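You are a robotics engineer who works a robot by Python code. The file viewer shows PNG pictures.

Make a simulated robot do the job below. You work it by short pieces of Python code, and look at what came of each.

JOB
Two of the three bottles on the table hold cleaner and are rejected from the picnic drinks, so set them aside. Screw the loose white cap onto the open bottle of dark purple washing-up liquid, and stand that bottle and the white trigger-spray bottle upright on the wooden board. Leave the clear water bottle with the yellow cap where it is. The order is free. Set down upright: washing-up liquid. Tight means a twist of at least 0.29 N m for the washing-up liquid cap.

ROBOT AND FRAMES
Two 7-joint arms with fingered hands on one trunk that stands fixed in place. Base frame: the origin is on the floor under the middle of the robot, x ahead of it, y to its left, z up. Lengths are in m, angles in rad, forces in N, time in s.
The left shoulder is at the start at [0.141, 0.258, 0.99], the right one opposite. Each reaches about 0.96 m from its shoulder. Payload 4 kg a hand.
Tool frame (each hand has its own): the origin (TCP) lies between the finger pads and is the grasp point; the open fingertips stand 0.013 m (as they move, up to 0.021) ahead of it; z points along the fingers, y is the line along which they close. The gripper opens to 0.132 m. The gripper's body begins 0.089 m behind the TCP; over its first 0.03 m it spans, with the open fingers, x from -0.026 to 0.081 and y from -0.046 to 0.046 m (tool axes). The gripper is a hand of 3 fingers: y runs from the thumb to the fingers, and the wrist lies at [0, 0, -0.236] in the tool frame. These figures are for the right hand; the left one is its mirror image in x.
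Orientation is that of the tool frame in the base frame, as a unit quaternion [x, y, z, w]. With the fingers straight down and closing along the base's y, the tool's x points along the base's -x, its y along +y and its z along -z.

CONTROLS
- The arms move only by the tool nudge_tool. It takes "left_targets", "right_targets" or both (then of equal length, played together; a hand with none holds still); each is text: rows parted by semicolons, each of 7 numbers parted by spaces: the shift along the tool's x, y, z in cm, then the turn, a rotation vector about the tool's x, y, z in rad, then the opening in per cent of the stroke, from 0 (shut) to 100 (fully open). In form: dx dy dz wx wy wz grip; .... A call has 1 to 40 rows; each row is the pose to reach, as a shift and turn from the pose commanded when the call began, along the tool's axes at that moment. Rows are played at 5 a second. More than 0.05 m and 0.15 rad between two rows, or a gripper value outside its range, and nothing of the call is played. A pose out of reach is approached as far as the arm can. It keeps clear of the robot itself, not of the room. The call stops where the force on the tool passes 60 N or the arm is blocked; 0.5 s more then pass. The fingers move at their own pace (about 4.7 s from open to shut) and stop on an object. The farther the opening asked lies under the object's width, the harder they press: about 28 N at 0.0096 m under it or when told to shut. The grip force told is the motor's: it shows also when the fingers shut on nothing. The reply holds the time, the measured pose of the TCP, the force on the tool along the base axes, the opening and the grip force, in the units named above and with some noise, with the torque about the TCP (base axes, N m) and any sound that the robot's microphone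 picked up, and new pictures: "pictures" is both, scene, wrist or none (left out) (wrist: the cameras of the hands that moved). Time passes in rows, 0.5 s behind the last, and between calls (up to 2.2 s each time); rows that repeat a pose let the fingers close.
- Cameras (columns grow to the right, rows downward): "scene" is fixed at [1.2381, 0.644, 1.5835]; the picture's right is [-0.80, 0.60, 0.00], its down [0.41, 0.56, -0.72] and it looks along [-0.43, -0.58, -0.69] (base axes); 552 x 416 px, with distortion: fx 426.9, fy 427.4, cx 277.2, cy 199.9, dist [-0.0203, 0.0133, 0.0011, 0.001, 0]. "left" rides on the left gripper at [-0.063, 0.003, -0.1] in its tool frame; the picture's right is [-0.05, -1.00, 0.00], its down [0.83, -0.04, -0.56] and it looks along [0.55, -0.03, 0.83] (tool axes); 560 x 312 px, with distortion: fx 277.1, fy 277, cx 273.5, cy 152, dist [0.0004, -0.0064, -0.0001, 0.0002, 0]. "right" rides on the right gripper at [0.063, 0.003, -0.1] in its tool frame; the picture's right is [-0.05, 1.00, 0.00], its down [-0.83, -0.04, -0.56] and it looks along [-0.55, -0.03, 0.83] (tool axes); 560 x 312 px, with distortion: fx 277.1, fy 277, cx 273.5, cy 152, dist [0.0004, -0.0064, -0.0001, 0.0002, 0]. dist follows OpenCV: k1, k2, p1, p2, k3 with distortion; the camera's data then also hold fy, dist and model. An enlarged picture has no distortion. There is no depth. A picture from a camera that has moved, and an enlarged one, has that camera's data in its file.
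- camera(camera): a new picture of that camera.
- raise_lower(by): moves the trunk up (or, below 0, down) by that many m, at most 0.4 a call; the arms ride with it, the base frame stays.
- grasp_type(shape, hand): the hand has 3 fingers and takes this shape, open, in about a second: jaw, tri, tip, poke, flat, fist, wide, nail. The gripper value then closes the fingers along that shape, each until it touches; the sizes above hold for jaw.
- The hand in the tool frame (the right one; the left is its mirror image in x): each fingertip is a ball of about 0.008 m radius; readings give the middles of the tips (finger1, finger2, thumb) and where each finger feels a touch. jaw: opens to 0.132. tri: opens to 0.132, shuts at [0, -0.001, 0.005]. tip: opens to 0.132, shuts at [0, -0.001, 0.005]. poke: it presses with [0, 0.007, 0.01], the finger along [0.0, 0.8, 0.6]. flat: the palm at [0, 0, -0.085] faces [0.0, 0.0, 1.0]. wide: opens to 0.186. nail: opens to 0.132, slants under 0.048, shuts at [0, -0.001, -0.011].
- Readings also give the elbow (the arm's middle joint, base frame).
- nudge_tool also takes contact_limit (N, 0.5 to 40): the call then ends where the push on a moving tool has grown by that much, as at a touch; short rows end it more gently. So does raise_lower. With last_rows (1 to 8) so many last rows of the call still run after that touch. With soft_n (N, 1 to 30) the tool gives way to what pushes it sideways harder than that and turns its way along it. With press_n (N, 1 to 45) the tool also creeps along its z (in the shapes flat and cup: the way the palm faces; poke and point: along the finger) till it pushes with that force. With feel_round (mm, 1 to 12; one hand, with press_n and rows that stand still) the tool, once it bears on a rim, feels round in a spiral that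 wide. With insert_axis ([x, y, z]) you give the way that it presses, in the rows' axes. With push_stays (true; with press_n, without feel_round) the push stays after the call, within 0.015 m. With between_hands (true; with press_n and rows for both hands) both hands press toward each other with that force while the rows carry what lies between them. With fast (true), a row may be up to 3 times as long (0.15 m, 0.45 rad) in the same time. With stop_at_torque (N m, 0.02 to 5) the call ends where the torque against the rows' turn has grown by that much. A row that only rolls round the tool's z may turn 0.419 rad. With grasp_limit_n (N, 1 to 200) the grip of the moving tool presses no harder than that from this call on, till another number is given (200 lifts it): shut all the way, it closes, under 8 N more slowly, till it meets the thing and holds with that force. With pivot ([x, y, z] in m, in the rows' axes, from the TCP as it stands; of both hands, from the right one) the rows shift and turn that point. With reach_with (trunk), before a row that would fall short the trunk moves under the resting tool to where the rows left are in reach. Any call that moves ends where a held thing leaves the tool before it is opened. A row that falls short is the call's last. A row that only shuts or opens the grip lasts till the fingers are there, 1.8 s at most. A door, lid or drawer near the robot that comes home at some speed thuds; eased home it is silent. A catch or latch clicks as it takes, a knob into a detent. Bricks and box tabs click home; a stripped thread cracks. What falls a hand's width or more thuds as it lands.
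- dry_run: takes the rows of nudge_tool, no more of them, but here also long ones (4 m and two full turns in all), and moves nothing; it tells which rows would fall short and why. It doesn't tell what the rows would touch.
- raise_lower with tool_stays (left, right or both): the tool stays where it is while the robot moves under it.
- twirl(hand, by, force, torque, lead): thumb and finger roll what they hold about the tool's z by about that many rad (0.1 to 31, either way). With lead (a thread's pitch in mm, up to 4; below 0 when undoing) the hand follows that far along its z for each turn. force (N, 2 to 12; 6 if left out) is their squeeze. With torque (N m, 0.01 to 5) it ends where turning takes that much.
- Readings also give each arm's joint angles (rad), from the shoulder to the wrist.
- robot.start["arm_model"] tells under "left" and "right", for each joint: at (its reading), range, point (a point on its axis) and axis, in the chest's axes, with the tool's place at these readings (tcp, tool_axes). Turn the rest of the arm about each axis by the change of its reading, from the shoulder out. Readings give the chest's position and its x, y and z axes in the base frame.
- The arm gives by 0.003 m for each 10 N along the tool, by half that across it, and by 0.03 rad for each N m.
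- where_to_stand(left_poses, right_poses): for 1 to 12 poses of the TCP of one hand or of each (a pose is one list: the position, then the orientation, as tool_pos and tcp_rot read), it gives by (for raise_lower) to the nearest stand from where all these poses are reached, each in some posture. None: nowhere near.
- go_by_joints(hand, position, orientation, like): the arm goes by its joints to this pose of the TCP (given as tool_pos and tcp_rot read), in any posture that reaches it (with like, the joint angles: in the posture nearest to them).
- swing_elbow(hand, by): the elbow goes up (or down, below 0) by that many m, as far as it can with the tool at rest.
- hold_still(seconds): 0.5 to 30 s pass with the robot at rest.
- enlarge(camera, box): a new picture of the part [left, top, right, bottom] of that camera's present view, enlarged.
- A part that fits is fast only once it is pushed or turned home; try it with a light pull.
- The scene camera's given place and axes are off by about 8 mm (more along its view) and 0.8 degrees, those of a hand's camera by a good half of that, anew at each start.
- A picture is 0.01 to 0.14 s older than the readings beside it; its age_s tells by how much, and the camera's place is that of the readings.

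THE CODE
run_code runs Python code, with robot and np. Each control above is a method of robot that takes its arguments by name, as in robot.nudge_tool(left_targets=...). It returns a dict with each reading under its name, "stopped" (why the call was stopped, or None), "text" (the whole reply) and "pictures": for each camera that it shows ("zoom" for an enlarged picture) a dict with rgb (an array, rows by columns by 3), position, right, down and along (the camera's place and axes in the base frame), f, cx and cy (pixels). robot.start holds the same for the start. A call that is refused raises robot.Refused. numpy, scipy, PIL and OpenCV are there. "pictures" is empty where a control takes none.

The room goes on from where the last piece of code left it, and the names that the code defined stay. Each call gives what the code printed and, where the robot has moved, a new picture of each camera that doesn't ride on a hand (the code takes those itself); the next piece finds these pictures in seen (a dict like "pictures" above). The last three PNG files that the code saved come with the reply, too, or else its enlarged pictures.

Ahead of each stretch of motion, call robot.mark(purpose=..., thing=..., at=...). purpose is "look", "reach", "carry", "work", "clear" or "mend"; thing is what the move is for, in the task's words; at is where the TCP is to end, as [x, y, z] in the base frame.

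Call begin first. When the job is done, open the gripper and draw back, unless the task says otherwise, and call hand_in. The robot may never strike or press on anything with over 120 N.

Request:
begin()

```text
The code runs in /workdir/runs/start0.
time: 0.0
left_tool_pos: [0.5042, 0.1458, 1.1685]
left_tcp_rot: [0.0, 1.0, 0.0, 0.0]
left_ft_force: [0.2, -0.5, -0.2]
left_torque: [0.01, 0.01, 0.01]
left_grip_width: 0.1319
left_grip_force: 0.1
left_shape: jaw
left_fingertips: [[-0.0119, 0.0733, 0.0052], [0.0119, 0.0741, 0.0056], [-0.0001, -0.0746, 0.0041]]
left_joint angles: [2.934, 0.599, -1.798, 1.396, -0.838, 2.012, -0.696]
left_elbow: [0.322, 0.4243, 1.2281]
right_tool_pos: [0.5026, -0.2589, 1.0881]
right_tcp_rot: [0.0, 1.0, 0.0, -0.001]
right_ft_force: [0.0, 0.4, -0.2]
right_torque: [0.02, -0.01, 0.02]
right_grip_width: 0.1318
right_grip_force: 0.1
right_shape: jaw
right_fingertips: [[0.0118, 0.0739, 0.0049], [-0.0125, 0.0738, 0.0049], [-0.0004, -0.0757, 0.0041]]
right_joint angles: [2.81, 0.983, -1.541, 1.962, 2.32, -2.012, -0.408]
right_elbow: [0.2874, -0.5221, 1.1521]
trunk travel left (down, up): [-0.059, 0.403]
chest position: [0.1104, -0.0002, 1.0053]
chest axes: [[0.9145, 0.0, -0.4045], [0.0002, 1.0, 0.0005], [0.4045, -0.0005, 0.9145]]
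at 0 s; pictures: scene
```

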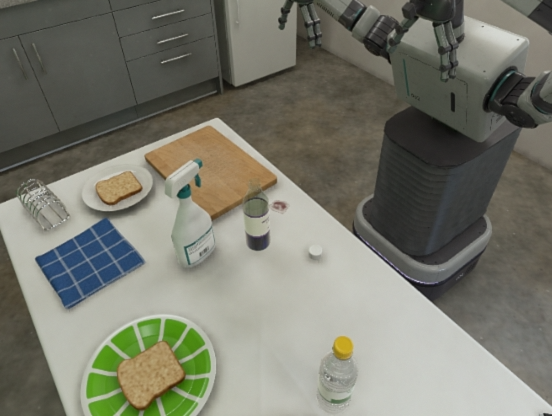

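```python
import numpy as np, cv2, json
from PIL import Image
print(robot.start.keys())
for k,v in robot.start.items():
    if k not in('pictures','text'): print(k,v)
print({k:{a:(b if a!='rgb' else b.shape) for a,b in v.items()} for k,v in robot.start['pictures'].items()})
def save(p,name,s=1):
    im=Image.fromarray(p['rgb'])
    if s!=1: im=im.resize((int(im.width*s),int(im.height*s)),Image.LANCZOS)
    im.save(name)
L0=robot.camera(camera='left'); R0=robot.camera(camera='right')
print(L0['text'])
L0=L0['pictures']['left'];R0=R0['pictures']['right']
save(L0,'l.png',2);save(R0,'r.png',2)
Z0=robot.enlarge(camera='scene',box=[130,110,350,290])['pictures']['zoom']
save(Z0,'z.png',2)
print({a:(b if a!='rgb' else b.shape) for a,b in Z0.items()})
print({a:(b if a!='rgb' else b.shape) for a,b in L0.items()})
```

```text
dict_keys(['stopped', 'text', 'time', 'left_tool_pos', 'left_tcp_rot', 'left_ft_force', 'left_torque', 'left_grip_width', 'left_grip_force', 'left_shape', 'left_fingertips', 'left_joint angles', 'left_elbow', 'right_tool_pos', 'right_tcp_rot', 'right_ft_force', 'right_torque', 'right_grip_width', 'right_grip_force', 'right_shape', 'right_fingertips', 'right_joint angles', 'right_elbow', 'trunk travel left (down, up)', 'chest position', 'chest axes', 'pictures', 'arm_model'])
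stopped None
time 0.0
left_tool_pos [0.5042, 0.1458, 1.1685]
left_tcp_rot [0.0, 1.0, 0.0, 0.0]
left_ft_force [0.2, -0.5, -0.2]
left_torque [0.01, 0.01, 0.01]
left_grip_width 0.1319
left_grip_force 0.1
left_shape jaw
left_fingertips [[-0.0119, 0.0733, 0.0052], [0.0119, 0.0741, 0.0056], [-0.0001, -0.0746, 0.0041]]
left_joint angles [2.934, 0.599, -1.798, 1.396, -0.838, 2.012, -0.696]
left_elbow [0.322, 0.4243, 1.2281]
right_tool_pos [0.5026, -0.2589, 1.0881]
right_tcp_rot [0.0, 1.0, 0.0, -0.001]
right_ft_force [0.0, 0.4, -0.2]
right_torque [0.02, -0.01, 0.02]
right_grip_width 0.1318
right_grip_force 0.1
right_shape jaw
right_fingertips [[0.0118, 0.0739, 0.0049], [-0.0125, 0.0738, 0.0049], [-0.0004, -0.0757, 0.0041]]
right_joint angles [2.81, 0.983, -1.541, 1.962, 2.32, -2.012, -0.408]
right_elbow [0.2874, -0.5221, 1.1521]
trunk travel left (down, up) [-0.059, 0.403]
chest position [0.1104, -0.0002, 1.0053]
chest axes [[0.9145, 0.0, -0.4045], [0.0002, 1.0, 0.0005], [0.4045, -0.0005, 0.9145]]
arm_model {'left': {'at': [2.93442, 0.59865, -1.79804, 1.39574, -0.83723, 2.01149, -0.69586], 'range': [[-1.15192, 2.96706], [-0.40143, 2.56563], [-2.56563, 2.56563], [0.03491, 2.51327], [-2.86234, 2.86234], [-2.00713, 2.00713], [-3.00197, 3.00197]], 'point': [[0.0343, 0.1851, -0.0008], [0.0343, 0.2586, -0.0008], [0.0512, 0.3161, 0.0816], [0.1009, 0.4248, 0.2895], [0.1465, 0.364, 0.3866], [0.1905, 0.1465, 0.5248], [0.213, 0.1465, 0.4746]], 'axis': [[-0.0002, -1.0, 0.0004], [-0.9797, 0.0003, 0.2002], [-0.1655, -0.5639, -0.8091], [0.9292, 0.1857, -0.3195], [-0.3542, 0.6941, -0.6266], [0.7005, 0.6409, 0.314], [-0.4092, 0.0003, 0.9124]], 'slides': [False, False, False, False, False, False, False], 'tcp': [0.2872, 0.1464, 0.3092], 'tool_axes': [[-0.9124, 0.0002, -0.4092], [0.0003, 1.0, -0.0002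], [0.4092, -0.0003, -0.9124]]}, 'right': {'at': [2.80928, 0.98227, -1.54147, 1.96123, 2.32042, -2.01289, -0.40858], 'range': [[-1.15192, 2.96706], [-0.40143, 2.56563], [-2.56563, 2.56563], [0.03491, 2.51327], [-2.86234, 2.86234], [-2.00713, 2.00713], [-3.00197, 3.00197]], 'point': [[0.0342, -0.1842, -0.0006], [0.0342, -0.2577, -0.0006], [0.0523, -0.3425, 0.053], [0.1022, -0.5227, 0.2032], [0.1285, -0.4414, 0.292], [0.2219, -0.2571, 0.4523], [0.2444, -0.2571, 0.4021]], 'axis': [[-0.0002, -1.0, 0.0004], [0.9471, -0.0003, -0.3209], [0.178, -0.8316, 0.5261], [-0.9546, -0.016, 0.2976], [0.1534, 0.8299, 0.5364], [0.8374, -0.3973, 0.3753], [0.4086, -0.001, -0.9127]], 'slides': [False, False, False, False, False, False, False], 'tcp': [0.3184, -0.2573, 0.2366], 'tool_axes': [[-0.9127, 0.0, -0.4086], [0.0004, 1.0, -0.0009], [0.4086, -0.001, -0.9127]]}}
{'scene': {'position': array([1.2381, 0.644 , 1.5835]), 'right': array([-0.8028,  0.5962,  0.    ]), 'down': array([ 0.4122,  0.5551, -0.7224]), 'along': array([-0.4307, -0.58  , -0.6914]), 'f': 426.9, 'cx': 277.2, 'cy': 199.9, 'fy': 427.4, 'dist': array([-0.0203,  0.0133,  0.0011,  0.001 ,  0.    ]), 'model': 'radial', 'age_s': 0.108, 'rgb': (416, 552, 3)}, 'right': {'position': array([ 0.4408, -0.2554,  1.1891]), 'right': array([ 5.230e-02,  9.986e-01, -2.000e-04]), 'down': array([ 0.8319, -0.0434,  0.5531]), 'along': array([ 0.5524, -0.0291, -0.8332]), 'f': 277.1, 'cx': 273.5, 'cy': 152.0, 'fy': 277.0, 'dist': array([ 0.0004, -0.0064, -0.0001,  0.0002,  0.    ]), 'model': 'radial', 'age_s': 0.026, 'rgb': (312, 560, 3)}, 'left': {'position': array([0.5671, 0.1489, 1.2666]), 'right': array([ 0.0524, -0.9987, -0.0016]), 'down': array([-0.8299, -0.0444,  0.5561]), 'along': array([-0.5554, -0.0278, -0.8311]), 'f': 277.1, 'cx': 273.5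, 'cy': 152.0, 'fy': 277.0, 'dist': array([ 0.0004, -0.0064, -0.0001,  0.0002,  0.    ]), 'model': 'radial', 'age_s': 0.014, 'rgb': (312, 560, 3)}}
taken
{'position': array([1.2381, 0.644 , 1.5835]), 'right': array([-0.8028,  0.5962,  0.    ]), 'down': array([ 0.4122,  0.5551, -0.7224]), 'along': array([-0.4307, -0.58  , -0.6914]), 'f': 986.9, 'cx': 362.6, 'cy': 208.6, 'age_s': 0.108, 'rgb': (417, 552, 3)}
{'position': array([0.5671, 0.1489, 1.2666]), 'right': array([ 0.0524, -0.9987, -0.0016]), 'down': array([-0.8299, -0.0444,  0.5561]), 'along': array([-0.5554, -0.0278, -0.8311]), 'f': 277.1, 'cx': 273.5, 'cy': 152.0, 'fy': 277.0, 'dist': array([ 0.0004, -0.0064, -0.0001,  0.0002,  0.    ]), 'model': 'radial', 'age_s': 0.014, 'rgb': (312, 560, 3)}
at 0 s; pictures: l.png, r.png, z.png
```

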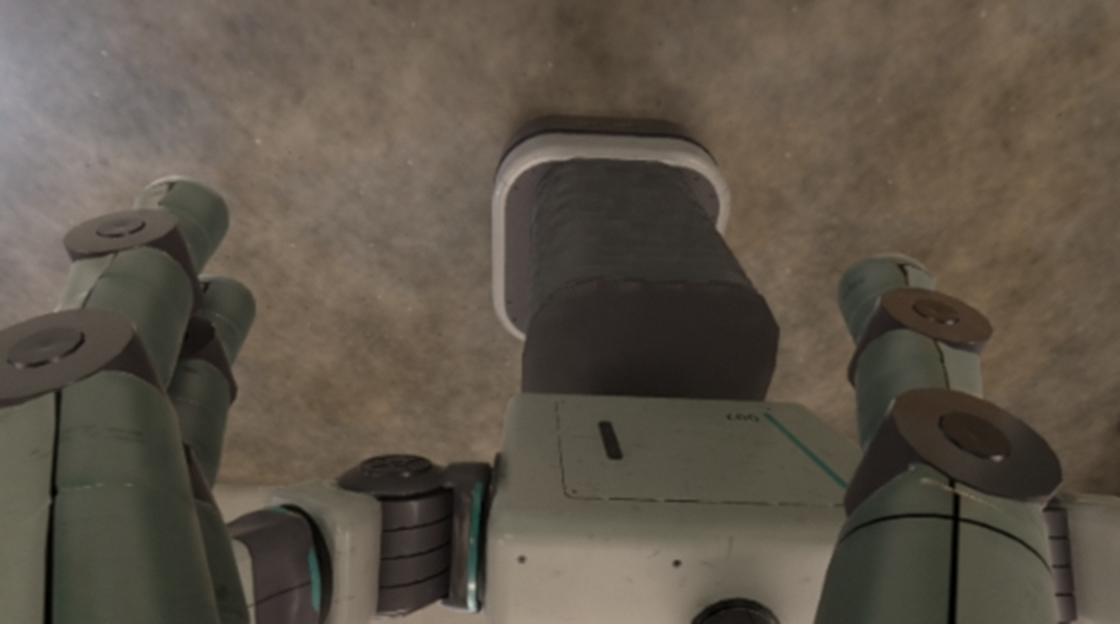

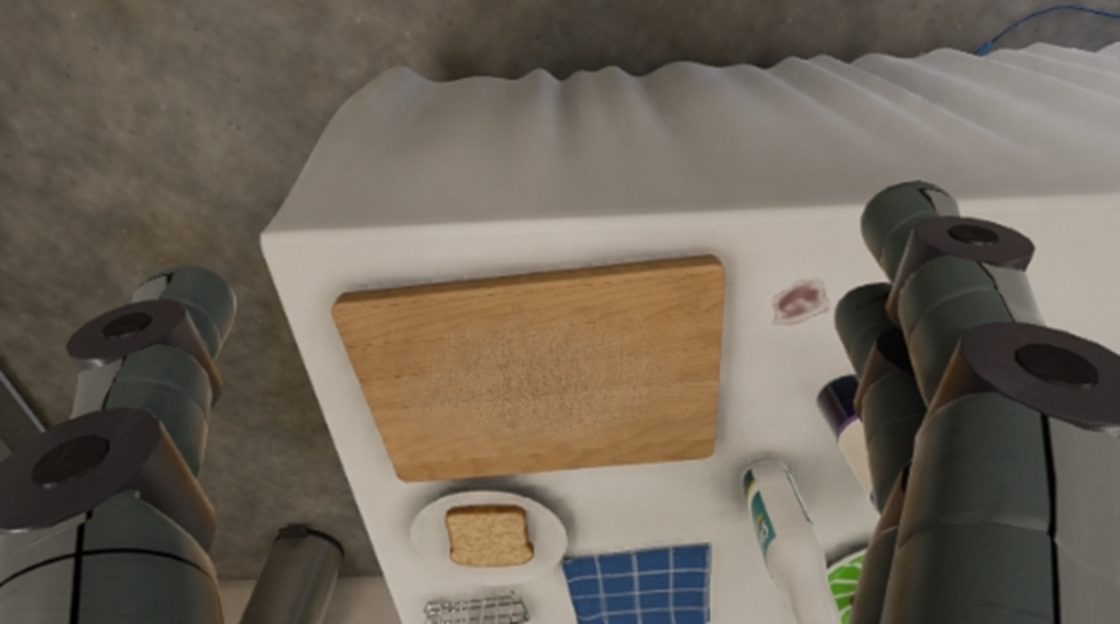

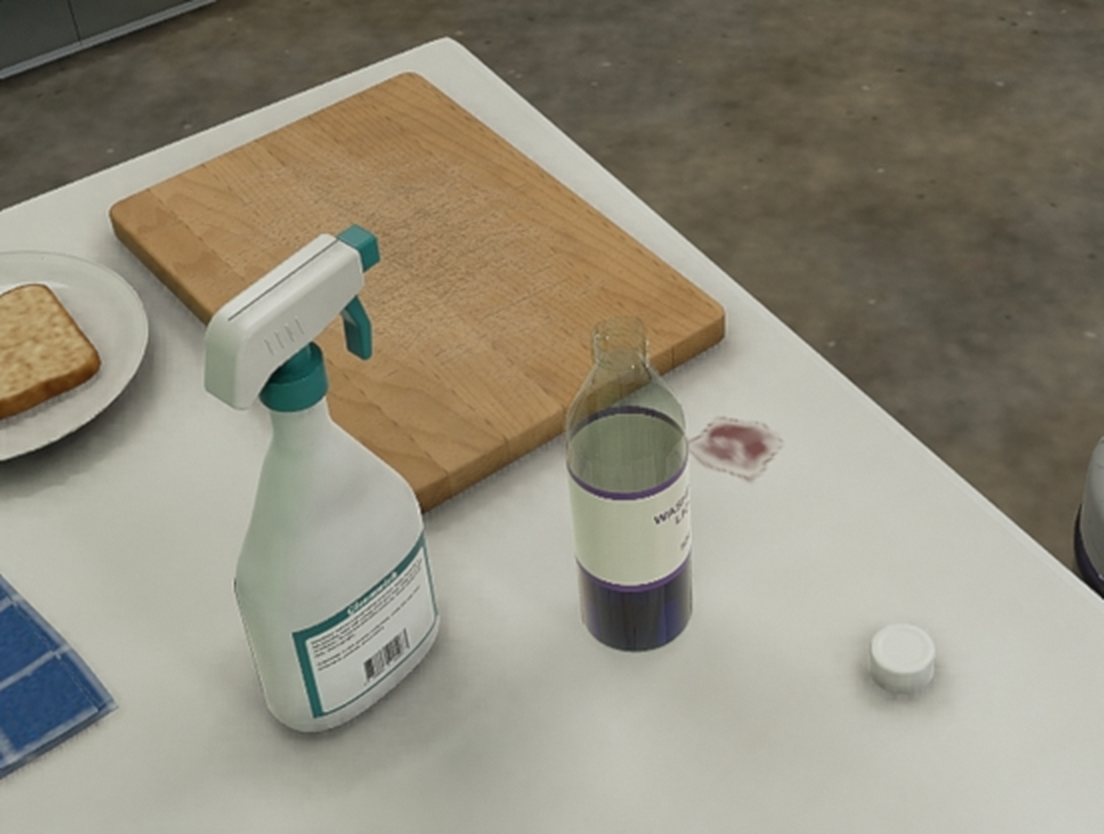

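```python
S0=robot.camera(camera='scene')['pictures']['scene']
def ray(p,u,v):
    fx=p['f'];fy=p.get('fy',fx)
    if 'dist' in p:
        K=np.array([[fx,0,p['cx']],[0,fy,p['cy']],[0,0,1.]])
        x,y=cv2.undistortPoints(np.array([[[u,v]]],float),K,np.array(p['dist'],float))[0,0]
    else: x=(u-p['cx'])/fx;y=(v-p['cy'])/fy
    d=x*np.array(p['right'])+y*np.array(p['down'])+np.array(p['along'])
    return np.array(p['position'],float),d/np.linalg.norm(d)
def proj(p,X):
    X=np.atleast_2d(np.array(X,float))-p['position']
    c=np.stack([X@p['right'],X@p['down'],X@p['along']],1)
    fx=p['f'];fy=p.get('fy',fx)
    K=np.array([[fx,0,p['cx']],[0,fy,p['cy']],[0,0,1.]])
    uv,_=cv2.projectPoints(c,np.zeros(3),np.zeros(3),K,np.array(p.get('dist',np.zeros(5)),float))
    return uv[:,0].squeeze()
def onz(p,u,v,z):
    o,d=ray(p,u,v);return o+d*(z-o[2])/d[2]
def tri(*obs):
    A=np.zeros((3,3));b=np.zeros(3);rs=[ray(*o) for o in obs]
    for o,d in rs:
        M=np.eye(3)-np.outer(d,d);A+=M;b+=M@o
    X=np.linalg.solve(A,b)
    return X,[float(np.linalg.norm(np.cross(X-o,d))) for o,d in rs]
def zoom(cam,box,name=None,s=2):
    p=robot.enlarge(camera=cam,box=box)['pictures']['zoom']
    if name: save(p,name,s)
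    return p
np.set_printoptions(precision=4,suppress=True)
h=lambda u,v,s=2:((u+.5)/s-.5,(v+.5)/s-.5)
print('stain',tri((Z0,*h(737,447)),(R0,*h(801,302))))
print('tablecorner',tri((Z0,*h(451,37)),(R0,*h(262,236))))
print('b1',tri((Z0,*h(412,70)),(R0,*h(331,302))))
print('b2',tri((Z0,*h(731,312)),(R0,*h(725,262))))
print('b3',tri((Z0,*h(104,210)),(R0,*h(399,482))))
Z1=zoom('scene',[222,170,332,265],'z1.png')
Z2=zoom('right',[340,120,460,312],'z2.png')
Z3=zoom('scene',[140,150,250,280],'z3.png')
```

```text
stain (array([ 0.7346, -0.0303,  0.755 ]), [0.004579639393398979, 0.004579639393399026])
tablecorner (array([ 0.6418, -0.5113,  0.7573]), [0.0019480321919105481, 0.0019480321919104844])
b1 (array([ 0.7009, -0.4616,  0.7768]), [0.0006285660269021616, 0.0006285660269020971])
b2 (array([ 0.6767, -0.1134,  0.7745]), [0.004282849315736914, 0.004282849315736933])
b3 (array([ 0.9471, -0.4492,  0.7732]), [0.0033923308493182245, 0.0033923308493183464])
at 0 s; pictures: z1.png, z2.png, z3.png
```

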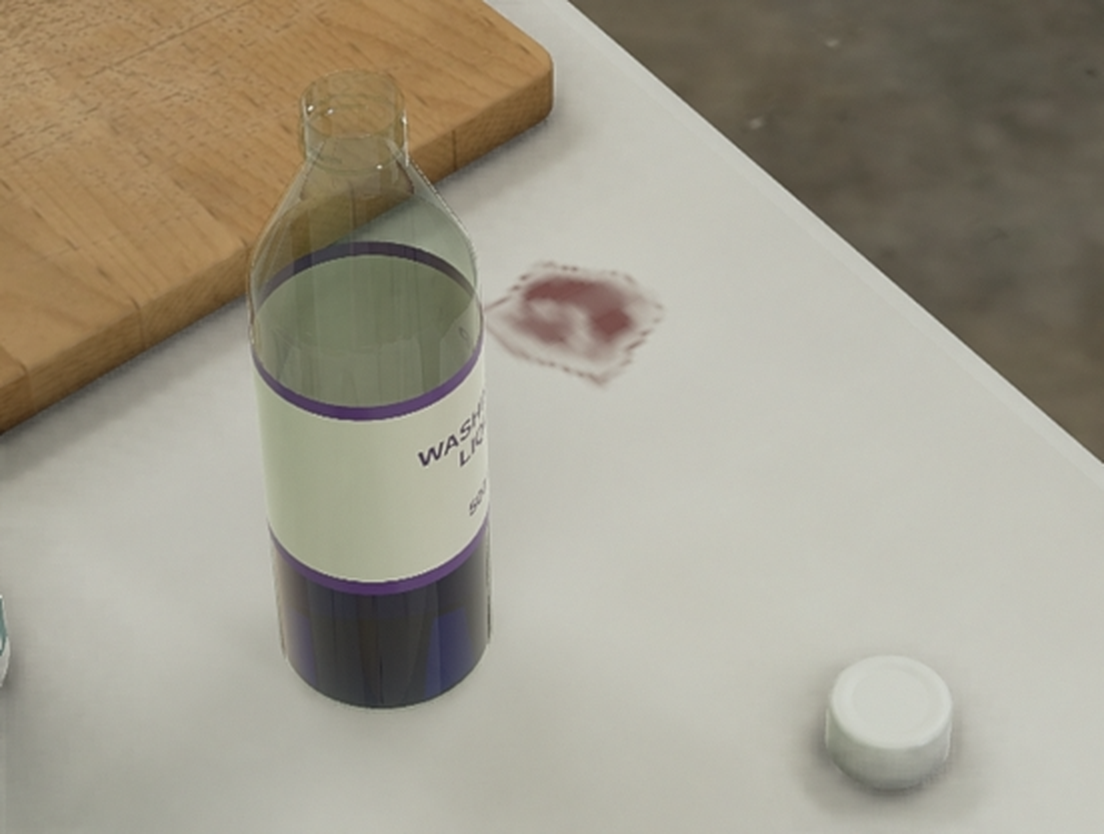

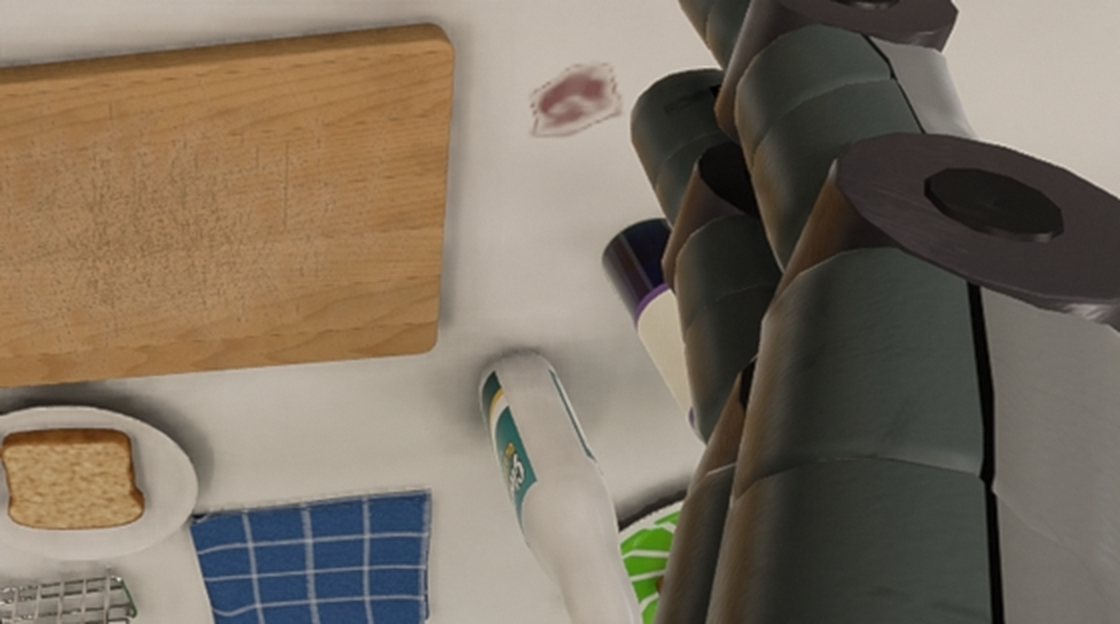

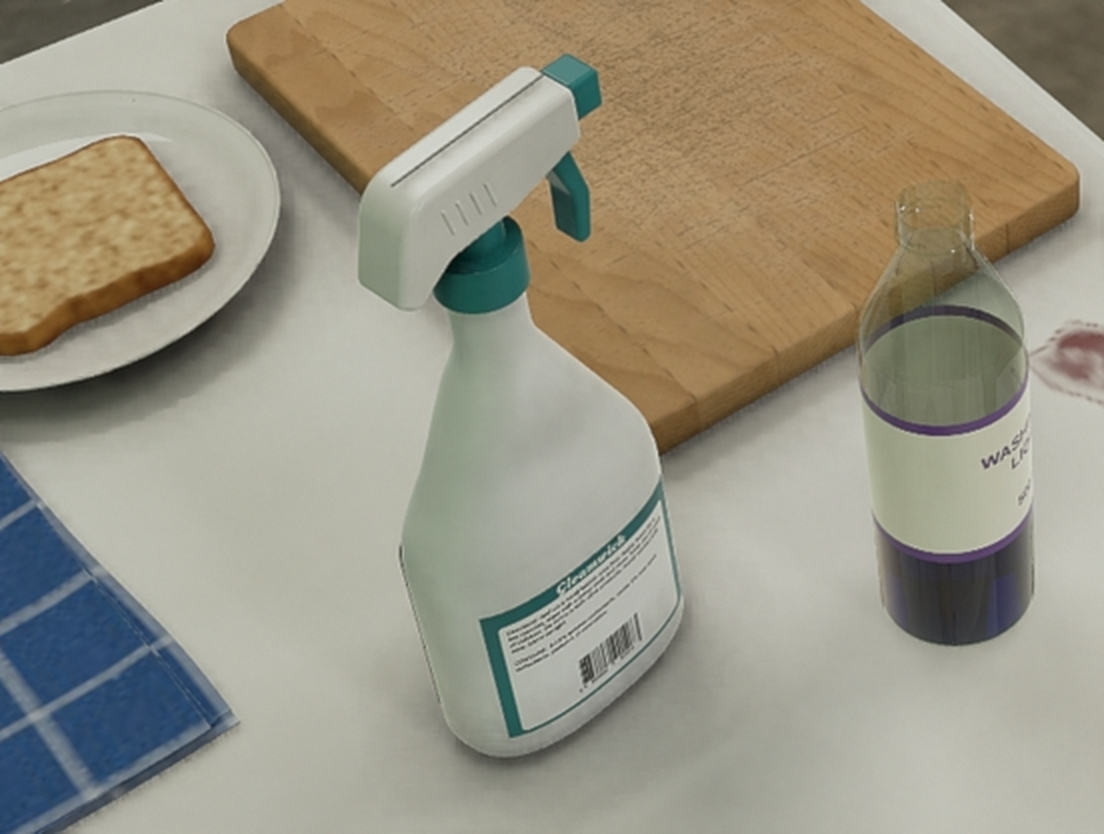

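```python
T=0.755
for n,p,uv,z in [('bottle front bottom',Z1,(386,709),T),('bl',Z1,(280,635),T),('br',Z1,(492,630),T),('cap front',Z1,(888,788),T),('cap top',Z1,(891,701),T+.016),('capl',Z1,(829,701),T+.016),('capr',Z1,(953,706),T+.016),
  ('spray b',Z3,(500,757),T),('spray b2',Z3,(684,620),T),('spray b3',Z3,(445,722),T),('spray b4',Z3,(610,700),T),('water',S0,(334,405),T),('board near',Z3,(640,445),T+.02),
  ('spray near R',Z2,(520,351),T),('purple R',Z2,(625,228),T),('board c',Z2,(437,350),T+.02)]:
    print(n,onz(p,*h(*uv) if p is not S0 else uv,z))
def zon(p,u,v,xy):
    o,d=ray(p,u,v); t=((np.array(xy)-o[:2])@d[:2])/(d[:2]@d[:2]); return o+t*d
B=onz(Z1,*h(386,630),T);print(B)
for uv in [(352,103),(355,170),(365,327),(378,510)]: print(zon(Z1,*h(*uv),B[:2]))
print(zon(Z1,*h(299,103),B[:2]),zon(Z1,*h(405,103),B[:2]))
for uv in [(36,258),(105,217),(144,262),(67,309),(215,365),(160,314),(82,400)]: print(onz(S0,*uv,T))
```

```text
bottle front bottom [0.8696 0.0676 0.755 ]
bl [0.8785 0.0266 0.755 ]
br [0.8281 0.0617 0.755 ]
cap front [0.7735 0.1742 0.755 ]
cap top [0.7619 0.1604 0.771 ]
capl [0.7758 0.1501 0.771 ]
capr [0.7492 0.1721 0.771 ]
spray b [1.0381 0.0091 0.755 ]
spray b2 [ 0.9484 -0.0075  0.755 ]
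spray b3 [ 1.047  -0.0181  0.755 ]
spray b4 [0.9915 0.01   0.755 ]
water [0.9675 0.4577 0.755 ]
board near [ 0.9223 -0.0828  0.775 ]
spray near R [ 0.9522 -0.0303  0.755 ]
purple R [0.839  0.0176 0.755 ]
board c [ 0.9247 -0.097   0.775 ]
[0.8528 0.0433 0.755 ]
[0.8547 0.0421 0.9582]
[0.8548 0.0421 0.9354]
[0.8543 0.0424 0.8787]
[0.8533 0.043  0.8064]
[0.8661 0.0352 0.9593] [0.8436 0.0495 0.9575]
[ 1.3243 -0.2406  0.755 ]
[ 1.1357 -0.2754  0.755 ]
[ 1.1138 -0.0693  0.755 ]
[ 1.3068 -0.0489  0.755 ]
[1.1069 0.2581 0.755 ]
[1.1451 0.0861 0.755 ]
[1.3449 0.1674 0.755 ]
at 0 s; pictures: none, as the robot has not moved
```

```python
from scipy.spatial.transform import Rotation as Rot
def Rz(a): return Rot.from_rotvec([0,0,a])
DOWN=Rot.from_quat([0,1,0,0])
def down(yaw): return Rz(yaw)*DOWN
def side(yaw,pitch):
    z=np.array([np.cos(yaw)*np.cos(pitch),np.sin(yaw)*np.cos(pitch),-np.sin(pitch)])
    y=np.array([np.sin(yaw),-np.cos(yaw),0]); x=np.cross(y,z)
    return Rot.from_matrix(np.stack([x,y,z],1))
rad=np.radians
st=robot.start
cmd={s:[np.array(st[s+'_tool_pos']),Rot.from_quat(st[s+'_tcp_rot']),100.] for s in('left','right')}
def rows(s,poses):
    p0,R0_,_=cmd[s];out=[];prev=np.zeros(3)
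    for p,R,g in poses:
        d=R0_.inv().apply(np.array(p)-p0)*100
        w=(R0_.inv()*R).as_rotvec();n=np.linalg.norm(w)
        if n>1e-6:
            w=min([w+k*2*np.pi*w/n for k in(-1,0,1)],key=lambda v:np.linalg.norm(v-prev))
        prev=w
        out.append(' '.join('%.4f'%v for v in [*d,*w])+' %.1f'%g)
    return '; '.join(out)
def steps(s,poses):
    P=[cmd[s]]+list(poses)
    return max(np.linalg.norm(np.array(a[0])-b[0]) for a,b in zip(P,P[1:])),max((a[1].inv()*b[1]).magnitude() for a,b in zip(P,P[1:]))
def ease(n,a=0.25):
    t=np.arange(1,n+1)/n; v=1/(1-a)
    return np.where(t<a,v*t*t/(2*a),np.where(t>1-a,1-v*(1-t)**2/(2*a),v*(t-a/2)))
def bez(P,t):
    P=[np.array(p,float) for p in P]
    while len(P)>1: P=[(1-t)*a+t*b for a,b in zip(P,P[1:])]
    return P[0]
def pose(p,R): return [*map(float,p),*map(float,R.as_quat())]
for xy in [(0.853,0.043),(0.73,-0.15),(0.75,0.04),(0.72,0.03)]:
    print(xy,robot.where_to_stand(left_poses=[pose([*xy,1.0],down(np.pi))])['text'])
print(robot.where_to_stand(right_poses=[pose([1.01,-0.018,0.84],side(rad(10),rad(10)))])['text'])
def fk(s,q,rd):
    m=st['arm_model'][s];R=Rot.identity();t=np.zeros(3);pts=[];ax=[]
    for i in range(7):
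        p=np.array(m['point'][i]);a=np.array(m['axis'][i]);a=a/np.linalg.norm(a)
        pts.append(R.apply(p)+t);ax.append(R.apply(a))
        Ri=Rot.from_rotvec(a*(q[i]-m['at'][i]))
        t=R.apply(p-Ri.apply(p))+t;R=R*Ri
    C=np.array(rd['chest axes']).T;c=np.array(rd['chest position'])
    TA=np.array(m['tool_axes']).T
    return C@(R.apply(m['tcp'])+t)+c,Rot.from_matrix(C@R.as_matrix()@TA),np.array(pts)@C.T+c,np.array(ax)@C.T
for s in('left','right'):
    f=fk(s,st[s+'_joint angles'],st);print(f[0],f[1].as_quat(),f[2])
def track(s,q,poses,rd):
    q=np.array(q,float);rg=np.array(st['arm_model'][s]['range']);out=[]
    for p,R,g in poses:
        for it in range(30):
            P,Rr,pts,ax=fk(s,q,rd)
            e=np.r_[np.array(p)-P,0.3*(R*Rr.inv()).as_rotvec()]
            J=np.r_[np.cross(ax,P-pts).T,0.3*ax.T]
            Ji=J.T@np.linalg.inv(J@J.T+1e-4*np.eye(6))
            u=(q-rg.mean(1))/(rg[:,1]-rg[:,0])*2
            q=np.clip(q+Ji@e-(np.eye(7)-Ji@J)@(0.01*u**3),rg[:,0],rg[:,1])
        out.append((q.copy(),np.linalg.norm(e),pts[3]))
    return out
Bxy=np.array([0.853,0.040]);yawB=rad(32);pitB=rad(12)
RB=side(yawB,pitB);zB=RB.apply([0,0,1])
preB=np.r_[Bxy,0.85]-0.13*zB+[0,0,0.03]
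n=34;ts=ease(n,0.2)
def rpath(t):
    return side(yawB*t,np.pi/2+(pitB-np.pi/2)*t)*Rz(np.pi*(1-t))
PR=[(bez([cmd['right'][0],[0.62,-0.17,1.03],preB],t),rpath(t),100-22*t) for t in ts]
capxy=np.array([0.762,0.158])
PL=[(bez([cmd['left'][0],[0.70,0.17,1.05],[0.745,0.16,0.90]],t),down(np.pi*t),100-55*t) for t in ts]
print(steps('right',PR),steps('left',PL))
print(robot.dry_run(left_targets=rows('left',PL),right_targets=rows('right',PR))['text'])
for s,P in(('right',PR),('left',PL)):
    for o in track(s,st[s+'_joint angles'],P,st)[::3]: print(o)
```

```text
(0.853, 0.043) by: None
(0.73, -0.15) by: None
(0.75, 0.04) by: None
(0.72, 0.03) by: 0.0
by: 0.0
[0.4982 0.1463 1.1718] [0.0001 1.     0.0004 0.0025] [[0.1415 0.1849 0.9908]
 [0.1415 0.2584 0.9908]
 [0.1903 0.3159 1.0593]
 [0.3199 0.4246 1.2293]
 [0.4009 0.3637 1.2996]
 [0.4971 0.1461 1.408 ]
 [0.4973 0.1462 1.353 ]]
[ 0.4971 -0.2576  1.093 ] [0.0004 1.     0.0001 0.0032] [[ 0.1414 -0.1844  0.9908]
 [ 0.1414 -0.2579  0.9908]
 [ 0.1795 -0.3428  1.0324]
 [ 0.2857 -0.5232  1.1495]
 [ 0.3456 -0.4419  1.2202]
 [ 0.4957 -0.2577  1.3293]
 [ 0.4961 -0.2576  1.2743]]
(np.float64(0.015818607807846902), 0.14459615637473086) (np.float64(0.01568534804183379), 0.11549972991138988)
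every row is in reach
left fingertips at the last pose, as now bent (base frame): [[0.732, 0.086, 0.895], [0.756, 0.086, 0.895], [0.744, 0.235, 0.896]]
right fingertips at the last pose, as now bent (base frame): [[0.79, -0.085, 0.92], [0.786, -0.088, 0.896], [0.708, 0.039, 0.908]]
(array([ 2.758 ,  0.9832, -1.5022,  1.96  ,  2.2951, -2.0071, -0.4156]), np.float64(0.005138959927610826), array([ 0.2928, -0.5232,  1.1426]))
(array([ 2.6569,  0.9814, -1.394 ,  1.9914,  2.2204, -2.0071, -0.5361]), np.float64(0.0032691115005891655), array([ 0.3053, -0.5231,  1.1293]))
(array([ 2.4957,  0.9703, -1.2422,  2.0617,  2.0637, -1.978 , -0.8278]), np.float64(3.816813886754957e-06), array([ 0.3248, -0.5214,  1.1062]))
(array([ 2.3707,  0.9637, -1.1664,  2.1488,  1.8772, -1.8854, -1.2115]), np.float64(3.258270301052273e-06), array([ 0.3379, -0.5204,  1.0848]))
(array([ 2.2661,  0.9654, -1.1442,  2.2319,  1.6827, -1.7639, -1.5929]), np.float64(2.745779039533267e-06), array([ 0.3458, -0.521 ,  1.0642]))
(array([ 2.1668,  0.9716, -1.1611,  2.3031,  1.4695, -1.6191, -1.9632]), np.float64(2.413293978236102e-06), array([ 0.3507, -0.5222,  1.0428]))
(array([ 2.0725,  0.9774, -1.2175,  2.3514,  1.2302, -1.4518, -2.3158]), np.float64(2.464654103271332e-06), array([ 0.3539, -0.523 ,  1.0211]))
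(array([ 1.9948,  0.9772, -1.3197,  2.3633,  0.9624, -1.2596, -2.6384]), np.float64(3.113149354889365e-06), array([ 0.3565, -0.5225,  1.0014]))
(array([ 1.9548,  0.9632, -1.4747,  2.324 ,  0.6631, -1.0417, -2.9023]), np.float64(4.4086304089441095e-06), array([ 0.361 , -0.5189,  0.9878]))
(array([ 2.0433,  0.9227, -1.7561,  2.2166,  0.2997, -0.7933, -2.9921]), np.float64(5.826663988338289e-06), array([ 0.371 , -0.5101,  0.999 ]))
(array([ 2.0781,  0.8616, -1.9055,  2.0964, -0.0106, -0.6672, -2.9551]), np.float64(6.27392796635239e-06), array([ 0.3849, -0.4964,  1.0037]))
(array([ 2.1277,  0.829 , -1.9922,  2.0448, -0.1422, -0.6317, -2.8788]), np.float64(6.400838275119181e-06), array([ 0.3912, -0.489 ,  1.0143]))
(array([ 2.8978,  0.5952, -1.768 ,  1.382 , -0.863 ,  2.0071, -0.6854]), np.float64(0.005019651723792355), array([0.3281, 0.4233, 1.2239]))
(array([ 2.8515,  0.5932, -1.7447,  1.3637, -0.9056,  2.0071, -0.5729]), np.float64(0.0043088637649434805), array([0.3384, 0.4225, 1.2158]))
(array([ 2.7567,  0.5855, -1.6982,  1.3217, -0.9941,  2.0071, -0.3284]), np.float64(0.002013027217019825), array([0.3588, 0.4201, 1.1982]))
(array([ 2.6568,  0.5715, -1.6565,  1.2684, -1.0896,  1.998 , -0.0302]), np.float64(4.0030831874281505e-06), array([0.3793, 0.4157, 1.178 ]))
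(array([ 2.5806,  0.5544, -1.6429,  1.2161, -1.161 ,  1.9696,  0.2649]), np.float64(3.821317513598604e-06), array([0.3949, 0.4105, 1.1611]))
(array([ 2.5164,  0.5358, -1.6421,  1.1658, -1.2163,  1.9335,  0.5636]), np.float64(3.6254197320136674e-06), array([0.4077, 0.4048, 1.1459]))
(array([ 2.4581,  0.5167, -1.646 ,  1.1191, -1.261 ,  1.8936,  0.8685]), np.float64(3.4155968131930474e-06), array([0.4187, 0.3989, 1.1313]))
(array([ 2.4029,  0.4982, -1.6512,  1.0774, -1.2982,  1.8516,  1.1806]), np.float64(3.188676264675774e-06), array([0.4285, 0.3931, 1.1167]))
(array([ 2.3497,  0.4813, -1.6565,  1.0426, -1.3299,  1.8081,  1.5002]), np.float64(2.9537998121120995e-06), array([0.4369, 0.3878, 1.1019]))
(array([ 2.2986,  0.467 , -1.6613,  1.0162, -1.3572,  1.7643,  1.8223]), np.float64(2.769952876325885e-06), array([0.444 , 0.3833, 1.0871]))
(array([ 2.2617,  0.4591, -1.6587,  1.0032, -1.3785,  1.7366,  2.0435]), np.float64(2.748410543262313e-06), array([0.4482, 0.3808, 1.0762]))
(array([ 2.245 ,  0.457 , -1.6486,  0.9996, -1.3926,  1.7309,  2.1186]), np.float64(2.7793699441565125e-06), array([0.4498, 0.3801, 1.0714]))
at 0 s; pictures: scene
```

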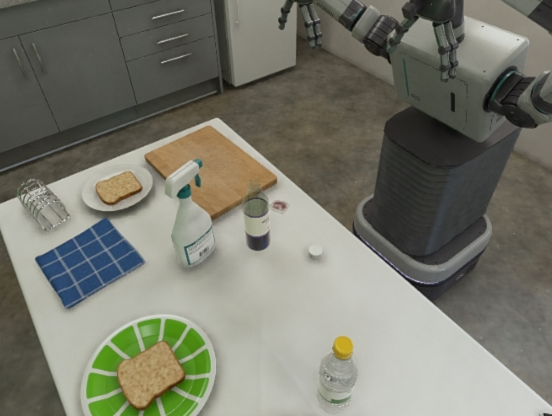

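```python
print('edge',onz(Z1,*h(1100,462),T),onz(Z1,*h(572,0),T))
def show(s,P):
    print(robot.dry_run(**{s+'_targets':rows(s,P)})['text'])
Wxy=np.array([0.71,0.05])
RS=side(rad(10),rad(12));
seq=PR[3::6]+[(np.r_[Bxy,0.85]+0.01*zB,RB,50),(np.r_[Wxy,0.85]+0.01*zB,RB,50),([0.75,-0.1,0.9],side(rad(15),pitB),50),([0.82,-0.36,0.87],side(rad(-3),pitB),50),([0.72,-0.355,0.89],side(rad(-3),pitB),50),([0.72,-0.15,0.89],RS,50),([0.88,-0.04,0.87],RS,50),([1.005,-0.018,0.845],RS,50),([1.0,-0.02,0.89],RS,50),([0.83,-0.19,0.87],RS,50),([0.70,-0.21,0.90],RS,50)]
show('right',seq)
for o in track('right',st['right_joint angles'],PR+seq[6:],st)[33:]: print(o)
seq=PL[3::6]+[([*capxy,0.777],down(np.pi),30),([0.73,0.16,1.0],down(np.pi+.3),30),([*Wxy,1.0],down(np.pi+.4),30)]+[([*Wxy,0.98],down(np.pi+.4-a),30) for a in(0,1,2,3,4,5,5.5)]
show('left',seq)
for o in track('left',st['left_joint angles'],PL+seq[6:],st)[33:]: print(o)
```

```text
edge [0.6413 0.1173 0.755 ] [ 0.6389 -0.1526  0.755 ]
every row is in reach
right fingertips at the last pose, as now bent (base frame): [[0.72, -0.281, 0.913], [0.715, -0.282, 0.889], [0.69, -0.135, 0.901]]
(array([ 2.1277,  0.829 , -1.9922,  2.0448, -0.1422, -0.6317, -2.8788]), np.float64(6.400838275119181e-06), array([ 0.3912, -0.489 ,  1.0143]))
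(array([ 1.9699,  0.4632, -1.9439,  1.4756, -0.2724, -0.4622, -2.7097]), np.float64(5.484393849254761e-06), array([ 0.4581, -0.3836,  0.9753]))
(array([ 2.063 ,  0.5827, -2.0657,  1.9814, -0.2394, -0.8334, -2.7367]), np.float64(4.574093032730444e-06), array([ 0.4404, -0.4218,  1.0001]))
(array([ 2.1896,  0.872 , -2.085 ,  2.1375, -0.0799, -0.9516, -2.8348]), np.float64(5.222205785526606e-06), array([ 0.3789, -0.5004,  1.0252]))
(array([ 2.1325,  1.2037, -2.0902,  1.8977, -0.1776, -0.7309, -2.8109]), np.float64(7.000376835725158e-06), array([ 0.2894, -0.5652,  0.9976]))
(array([ 2.1045,  1.4593, -2.0398,  2.2473, -0.176 , -0.8422, -2.9552]), np.float64(7.580608806852486e-06), array([ 0.2083, -0.5924,  0.9848]))
(array([ 2.0651,  1.0252, -2.0017,  2.2577, -0.13  , -1.044 , -2.9093]), np.float64(5.565914109486472e-06), array([ 0.3424, -0.5335,  0.9945]))
(array([ 2.0296,  0.4981, -1.9673,  1.5999,  0.0011, -0.8852, -2.8273]), np.float64(4.4613624649635554e-06), array([ 0.4538, -0.3948,  0.9935]))
(array([ 1.9265,  0.163 , -1.986 ,  0.8904,  0.02  , -0.522 , -2.7779]), np.float64(6.885160128877689e-06), array([ 0.48  , -0.2847,  0.9593]))
(array([ 2.0274,  0.1992, -2.0167,  0.9955,  0.1408, -0.5553, -2.8393]), np.float64(6.827352342728889e-06), array([ 0.4802, -0.2974,  0.9926]))
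(array([ 2.112 ,  0.9294, -2.0689,  1.8813, -0.1657, -0.7529, -2.7809]), np.float64(5.949758345132568e-06), array([ 0.3668, -0.5136,  1.0052]))
(array([ 2.1546,  1.2429, -2.0847,  2.3409, -0.1642, -0.9115, -2.937 ]), np.float64(7.15951513180702e-06), array([ 0.2773, -0.5707,  0.999 ]))
every row is in reach
left fingertips at the last pose, as now bent (base frame): [[0.773, 0.011, 0.975], [0.782, 0.033, 0.975], [0.639, 0.078, 0.976]]
(array([ 2.245 ,  0.457 , -1.6486,  0.9996, -1.3926,  1.7309,  2.1186]), np.float64(2.7793699441565125e-06), array([0.4498, 0.3801, 1.0714]))
(array([ 2.0751,  0.4504, -1.6894,  0.9953, -1.458 ,  1.5515,  2.1097]), np.float64(2.481986633117944e-06), array([0.4598, 0.3781, 1.017 ]))
(array([ 2.3773,  0.4074, -1.6129,  0.8981, -1.3528,  1.8854,  2.3887]), np.float64(3.4495856262114407e-06), array([0.4413, 0.3641, 1.1146]))
(array([ 2.3791,  0.2071, -1.6035,  0.8454, -1.3061,  1.8632,  2.642 ]), np.float64(3.874979416119539e-06), array([0.4543, 0.2974, 1.121 ]))
(array([ 2.3564,  0.2291, -1.6155,  0.8941, -1.3073,  1.8292,  2.6621]), np.float64(3.816286790300812e-06), array([0.4565, 0.3049, 1.1132]))
(array([ 2.3386,  0.2286, -1.5773,  0.8928, -1.3414,  1.8446,  1.6657]), np.float64(3.593058106539746e-06), array([0.4582, 0.3047, 1.1087]))
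(array([ 2.3246,  0.228 , -1.5473,  0.892 , -1.368 ,  1.8567,  0.6681]), np.float64(3.941676120315808e-06), array([0.4595, 0.3045, 1.1051]))
(array([ 2.3144,  0.2274, -1.5252,  0.8914, -1.3879,  1.8657, -0.3304]), np.float64(3.982227652828164e-06), array([0.4605, 0.3043, 1.1025]))
(array([ 2.3065,  0.2266, -1.5084,  0.8907, -1.403 ,  1.8726, -1.3294]), np.float64(4.234734458376242e-06), array([0.4612, 0.3041, 1.1005]))
(array([ 2.2997,  0.2257, -1.4935,  0.89  , -1.4164,  1.8786, -2.3287]), np.float64(5.659238985005969e-06), array([0.4618, 0.3038, 1.0988]))
(array([ 2.2986,  0.2255, -1.4912,  0.8899, -1.4184,  1.8796, -2.8285]), np.float64(7.322609295632799e-06), array([0.4619, 0.3038, 1.0985]))
at 0 s; pictures: scene
```

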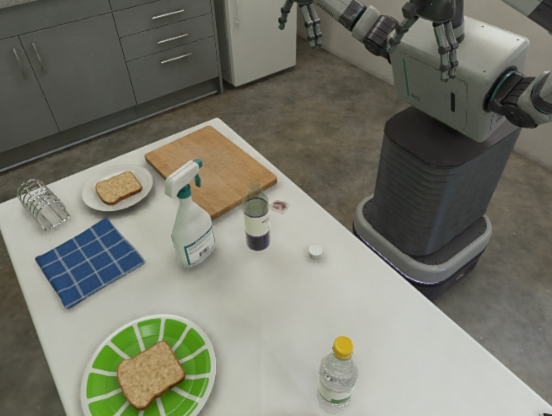

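```python
LOG=[]
def move(left=None,right=None,pictures='wrist',quiet=False,**kw):
    a={}
    for s,P in(('left',left),('right',right)):
        if P is not None: a[s+'_targets']=rows(s,P)
    r=robot.nudge_tool(**a,pictures=pictures,**kw)
    for s,P in(('left',left),('right',right)):
        if P is not None:
            if r['stopped'] or 'press_n' in kw or 'soft_n' in kw: cmd[s]=[np.array(r[s+'_tool_pos']),Rot.from_quat(r[s+'_tcp_rot']),P[-1][2]]
            else: cmd[s]=[np.array(P[-1][0],float),P[-1][1],P[-1][2]]
    LOG.append(r)
    if not quiet: print(r['text'])
    print('stopped:',r['stopped'])
    return r
endL=[0.757,0.158,0.87]
PL=[(bez([cmd['left'][0],[0.72,0.17,1.05],endL],t),down(np.pi*t),100-58*t) for t in ts]
robot.mark(purpose='reach',thing='loose white cap (left hand) and washing-up liquid bottle (right hand)',at=[0.762,0.158,0.778])
r=move(PL,PR,pictures='both')
L1=r['pictures']['left'];R1=r['pictures']['right'];rd1=r
save(L1,'l.png',2);save(R1,'r.png',2)
```

```text
time: 8.0
left_tool_pos: [0.7565, 0.1583, 0.8719]
left_tcp_rot: [1.0, -0.001, 0.0, 0.001]
left_ft_force: [-0.2, 0.2, -0.1]
left_torque: [0.0, -0.02, -0.03]
left_grip_width: 0.0557
left_grip_force: 0.1
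left_shape: jaw
left_fingertips: [[-0.0121, 0.0356, 0.0048], [0.0118, 0.036, 0.0056], [0.0003, -0.0375, 0.0037]]
left_joint angles: [2.466, 0.391, -2.176, 1.03, -0.983, 1.478, 2.046]
left_elbow: [0.4366, 0.3626, 1.1252]
right_tool_pos: [0.7456, -0.0262, 0.9099]
right_tcp_rot: [0.747, 0.216, 0.605, -0.173]
right_ft_force: [-0.4, 0.4, 0.3]
right_torque: [-0.04, 0.03, 0.0]
right_grip_width: 0.1045
right_grip_force: 0.0
right_shape: jaw
right_fingertips: [[0.0117, 0.0604, 0.0055], [-0.0119, 0.0597, 0.0063], [-0.0006, -0.0615, 0.004]]
right_joint angles: [2.244, 0.81, -2.103, 2.059, -0.173, -0.635, -2.779]
right_elbow: [0.3866, -0.4846, 1.0424]
left joints allow a turn about the tool's z of: [5.061, -1.047]
right joints allow a turn about the tool's z of: [6.109, -0.698]
trunk travel left (down, up): [-0.059, 0.403]
chest position: [0.1096, -0.0007, 1.0051]
chest axes: [[0.9148, 0.0001, -0.404], [0.0, 1.0, 0.0002], [0.404, -0.0002, 0.9148]]
stopped: None
at 8 s; pictures: scene, l.png, r.png
```

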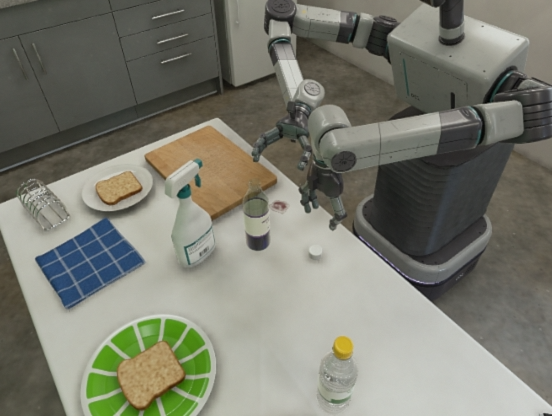

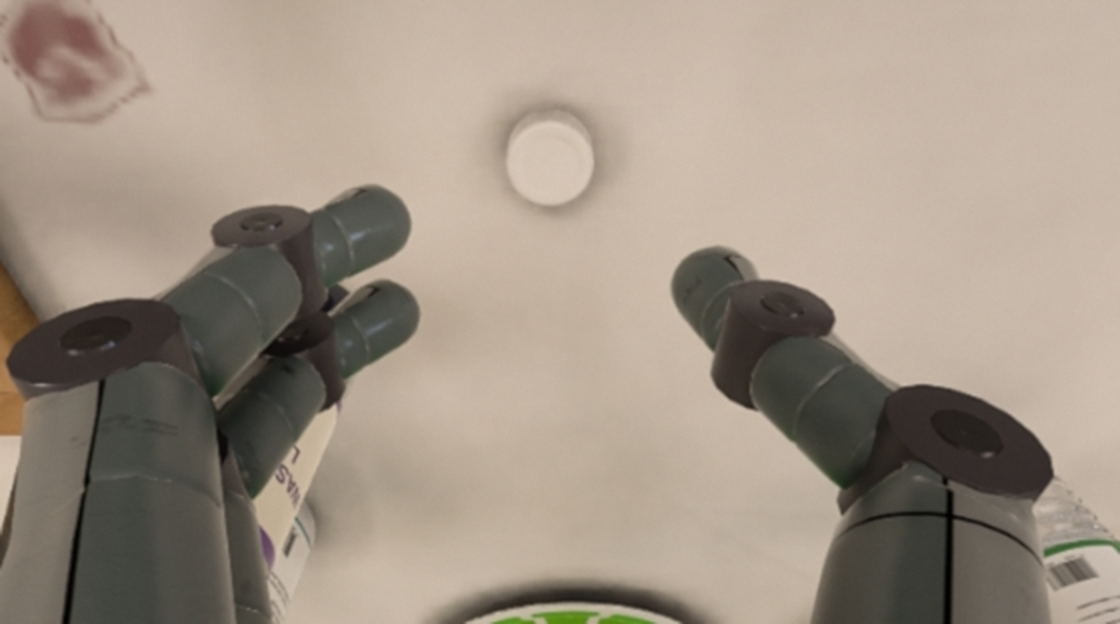

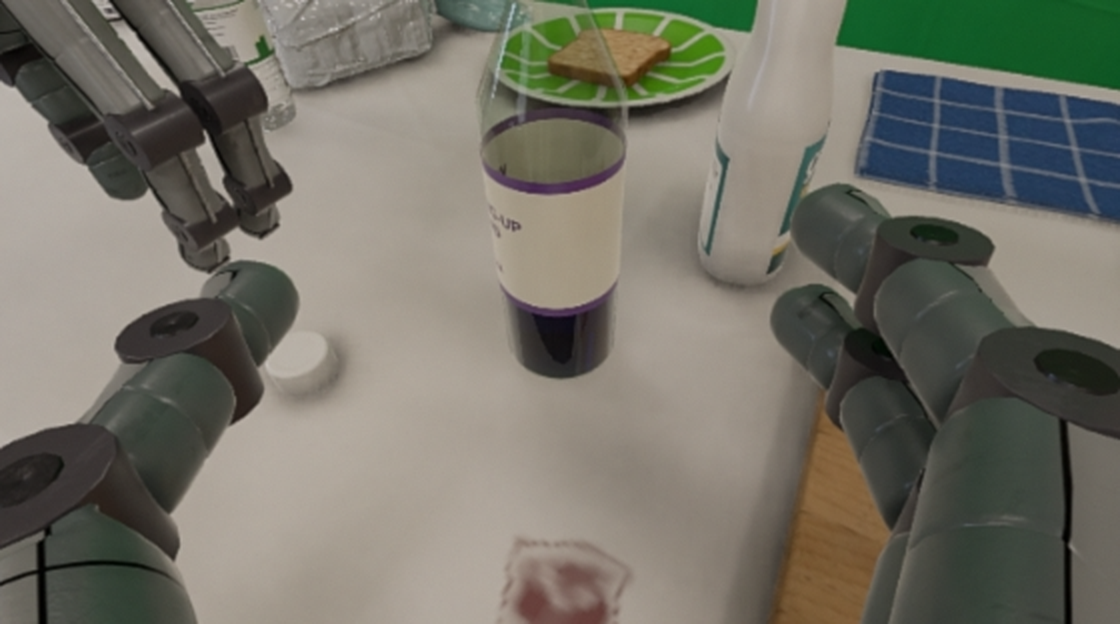

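```python
ZL1=zoom('left',[225,50,325,106],'a.png')
ZR1=zoom('right',[70,100,230,210],'b.png')
ZS1=zoom('scene',[240,130,360,270],'c.png')
def tips(r,s): return np.array(r[s+'_tool_pos'])+Rot.from_quat(r[s+'_tcp_rot']).apply(r[s+'_fingertips'])
H=lambda uv:(np.array(uv)+.5)*2-.5
print('L tips in L1',H(proj(L1,tips(rd1,'left'))))
print('R tips in R1',H(proj(R1,tips(rd1,'right'))))
print('L tips in ZR1',H(proj(ZR1,tips(rd1,'left'))))
print('tips in ZS1',H(proj(ZS1,tips(rd1,'left'))),H(proj(ZS1,tips(rd1,'right'))))
print('cap',tri((Z1,*h(891,701)),(L1,*h(550,163)),(R1,*h(298,355))))
print('cap L/R',tri((L1,*h(550,163)),(R1,*h(298,355))))
print('stain corner',tri((Z1,*h(603,385)),(L1,*h(150,89)),(R1,*h(519,539)),(Z2,*h(620,112))))
```

```text
L tips in L1 [[382.3279 222.4309]
 [393.0475 315.0799]
 [721.4335 292.2973]]
R tips in R1 [[834.7006 216.4386]
 [806.2842 308.5545]
 [272.5145 295.5737]]
L tips in ZR1 [[309.7811 114.6628]
 [462.1363  25.0798]
 [ 88.4402 -77.5448]]
tips in ZS1 [[631.9919 479.0241]
 [584.5561 505.4998]
 [731.5015 601.3573]] [[265.7388 164.6645]
 [273.2164 202.4069]
 [541.8301 248.7001]]
cap (array([0.7624, 0.1565, 0.7644]), [0.00390703442316507, 0.0042916393311789635, 0.004032268335412135])
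cap L/R (array([0.7665, 0.1587, 0.7572]), [0.0023572222863038083, 0.0023572222863038053])
stain corner (array([ 0.7467, -0.001 ,  0.7506]), [0.006115269012906642, 0.006378071742647212, 0.003855072630295427, 0.0049635886311517295])
at 8 s; pictures: a.png, b.png, c.png
```

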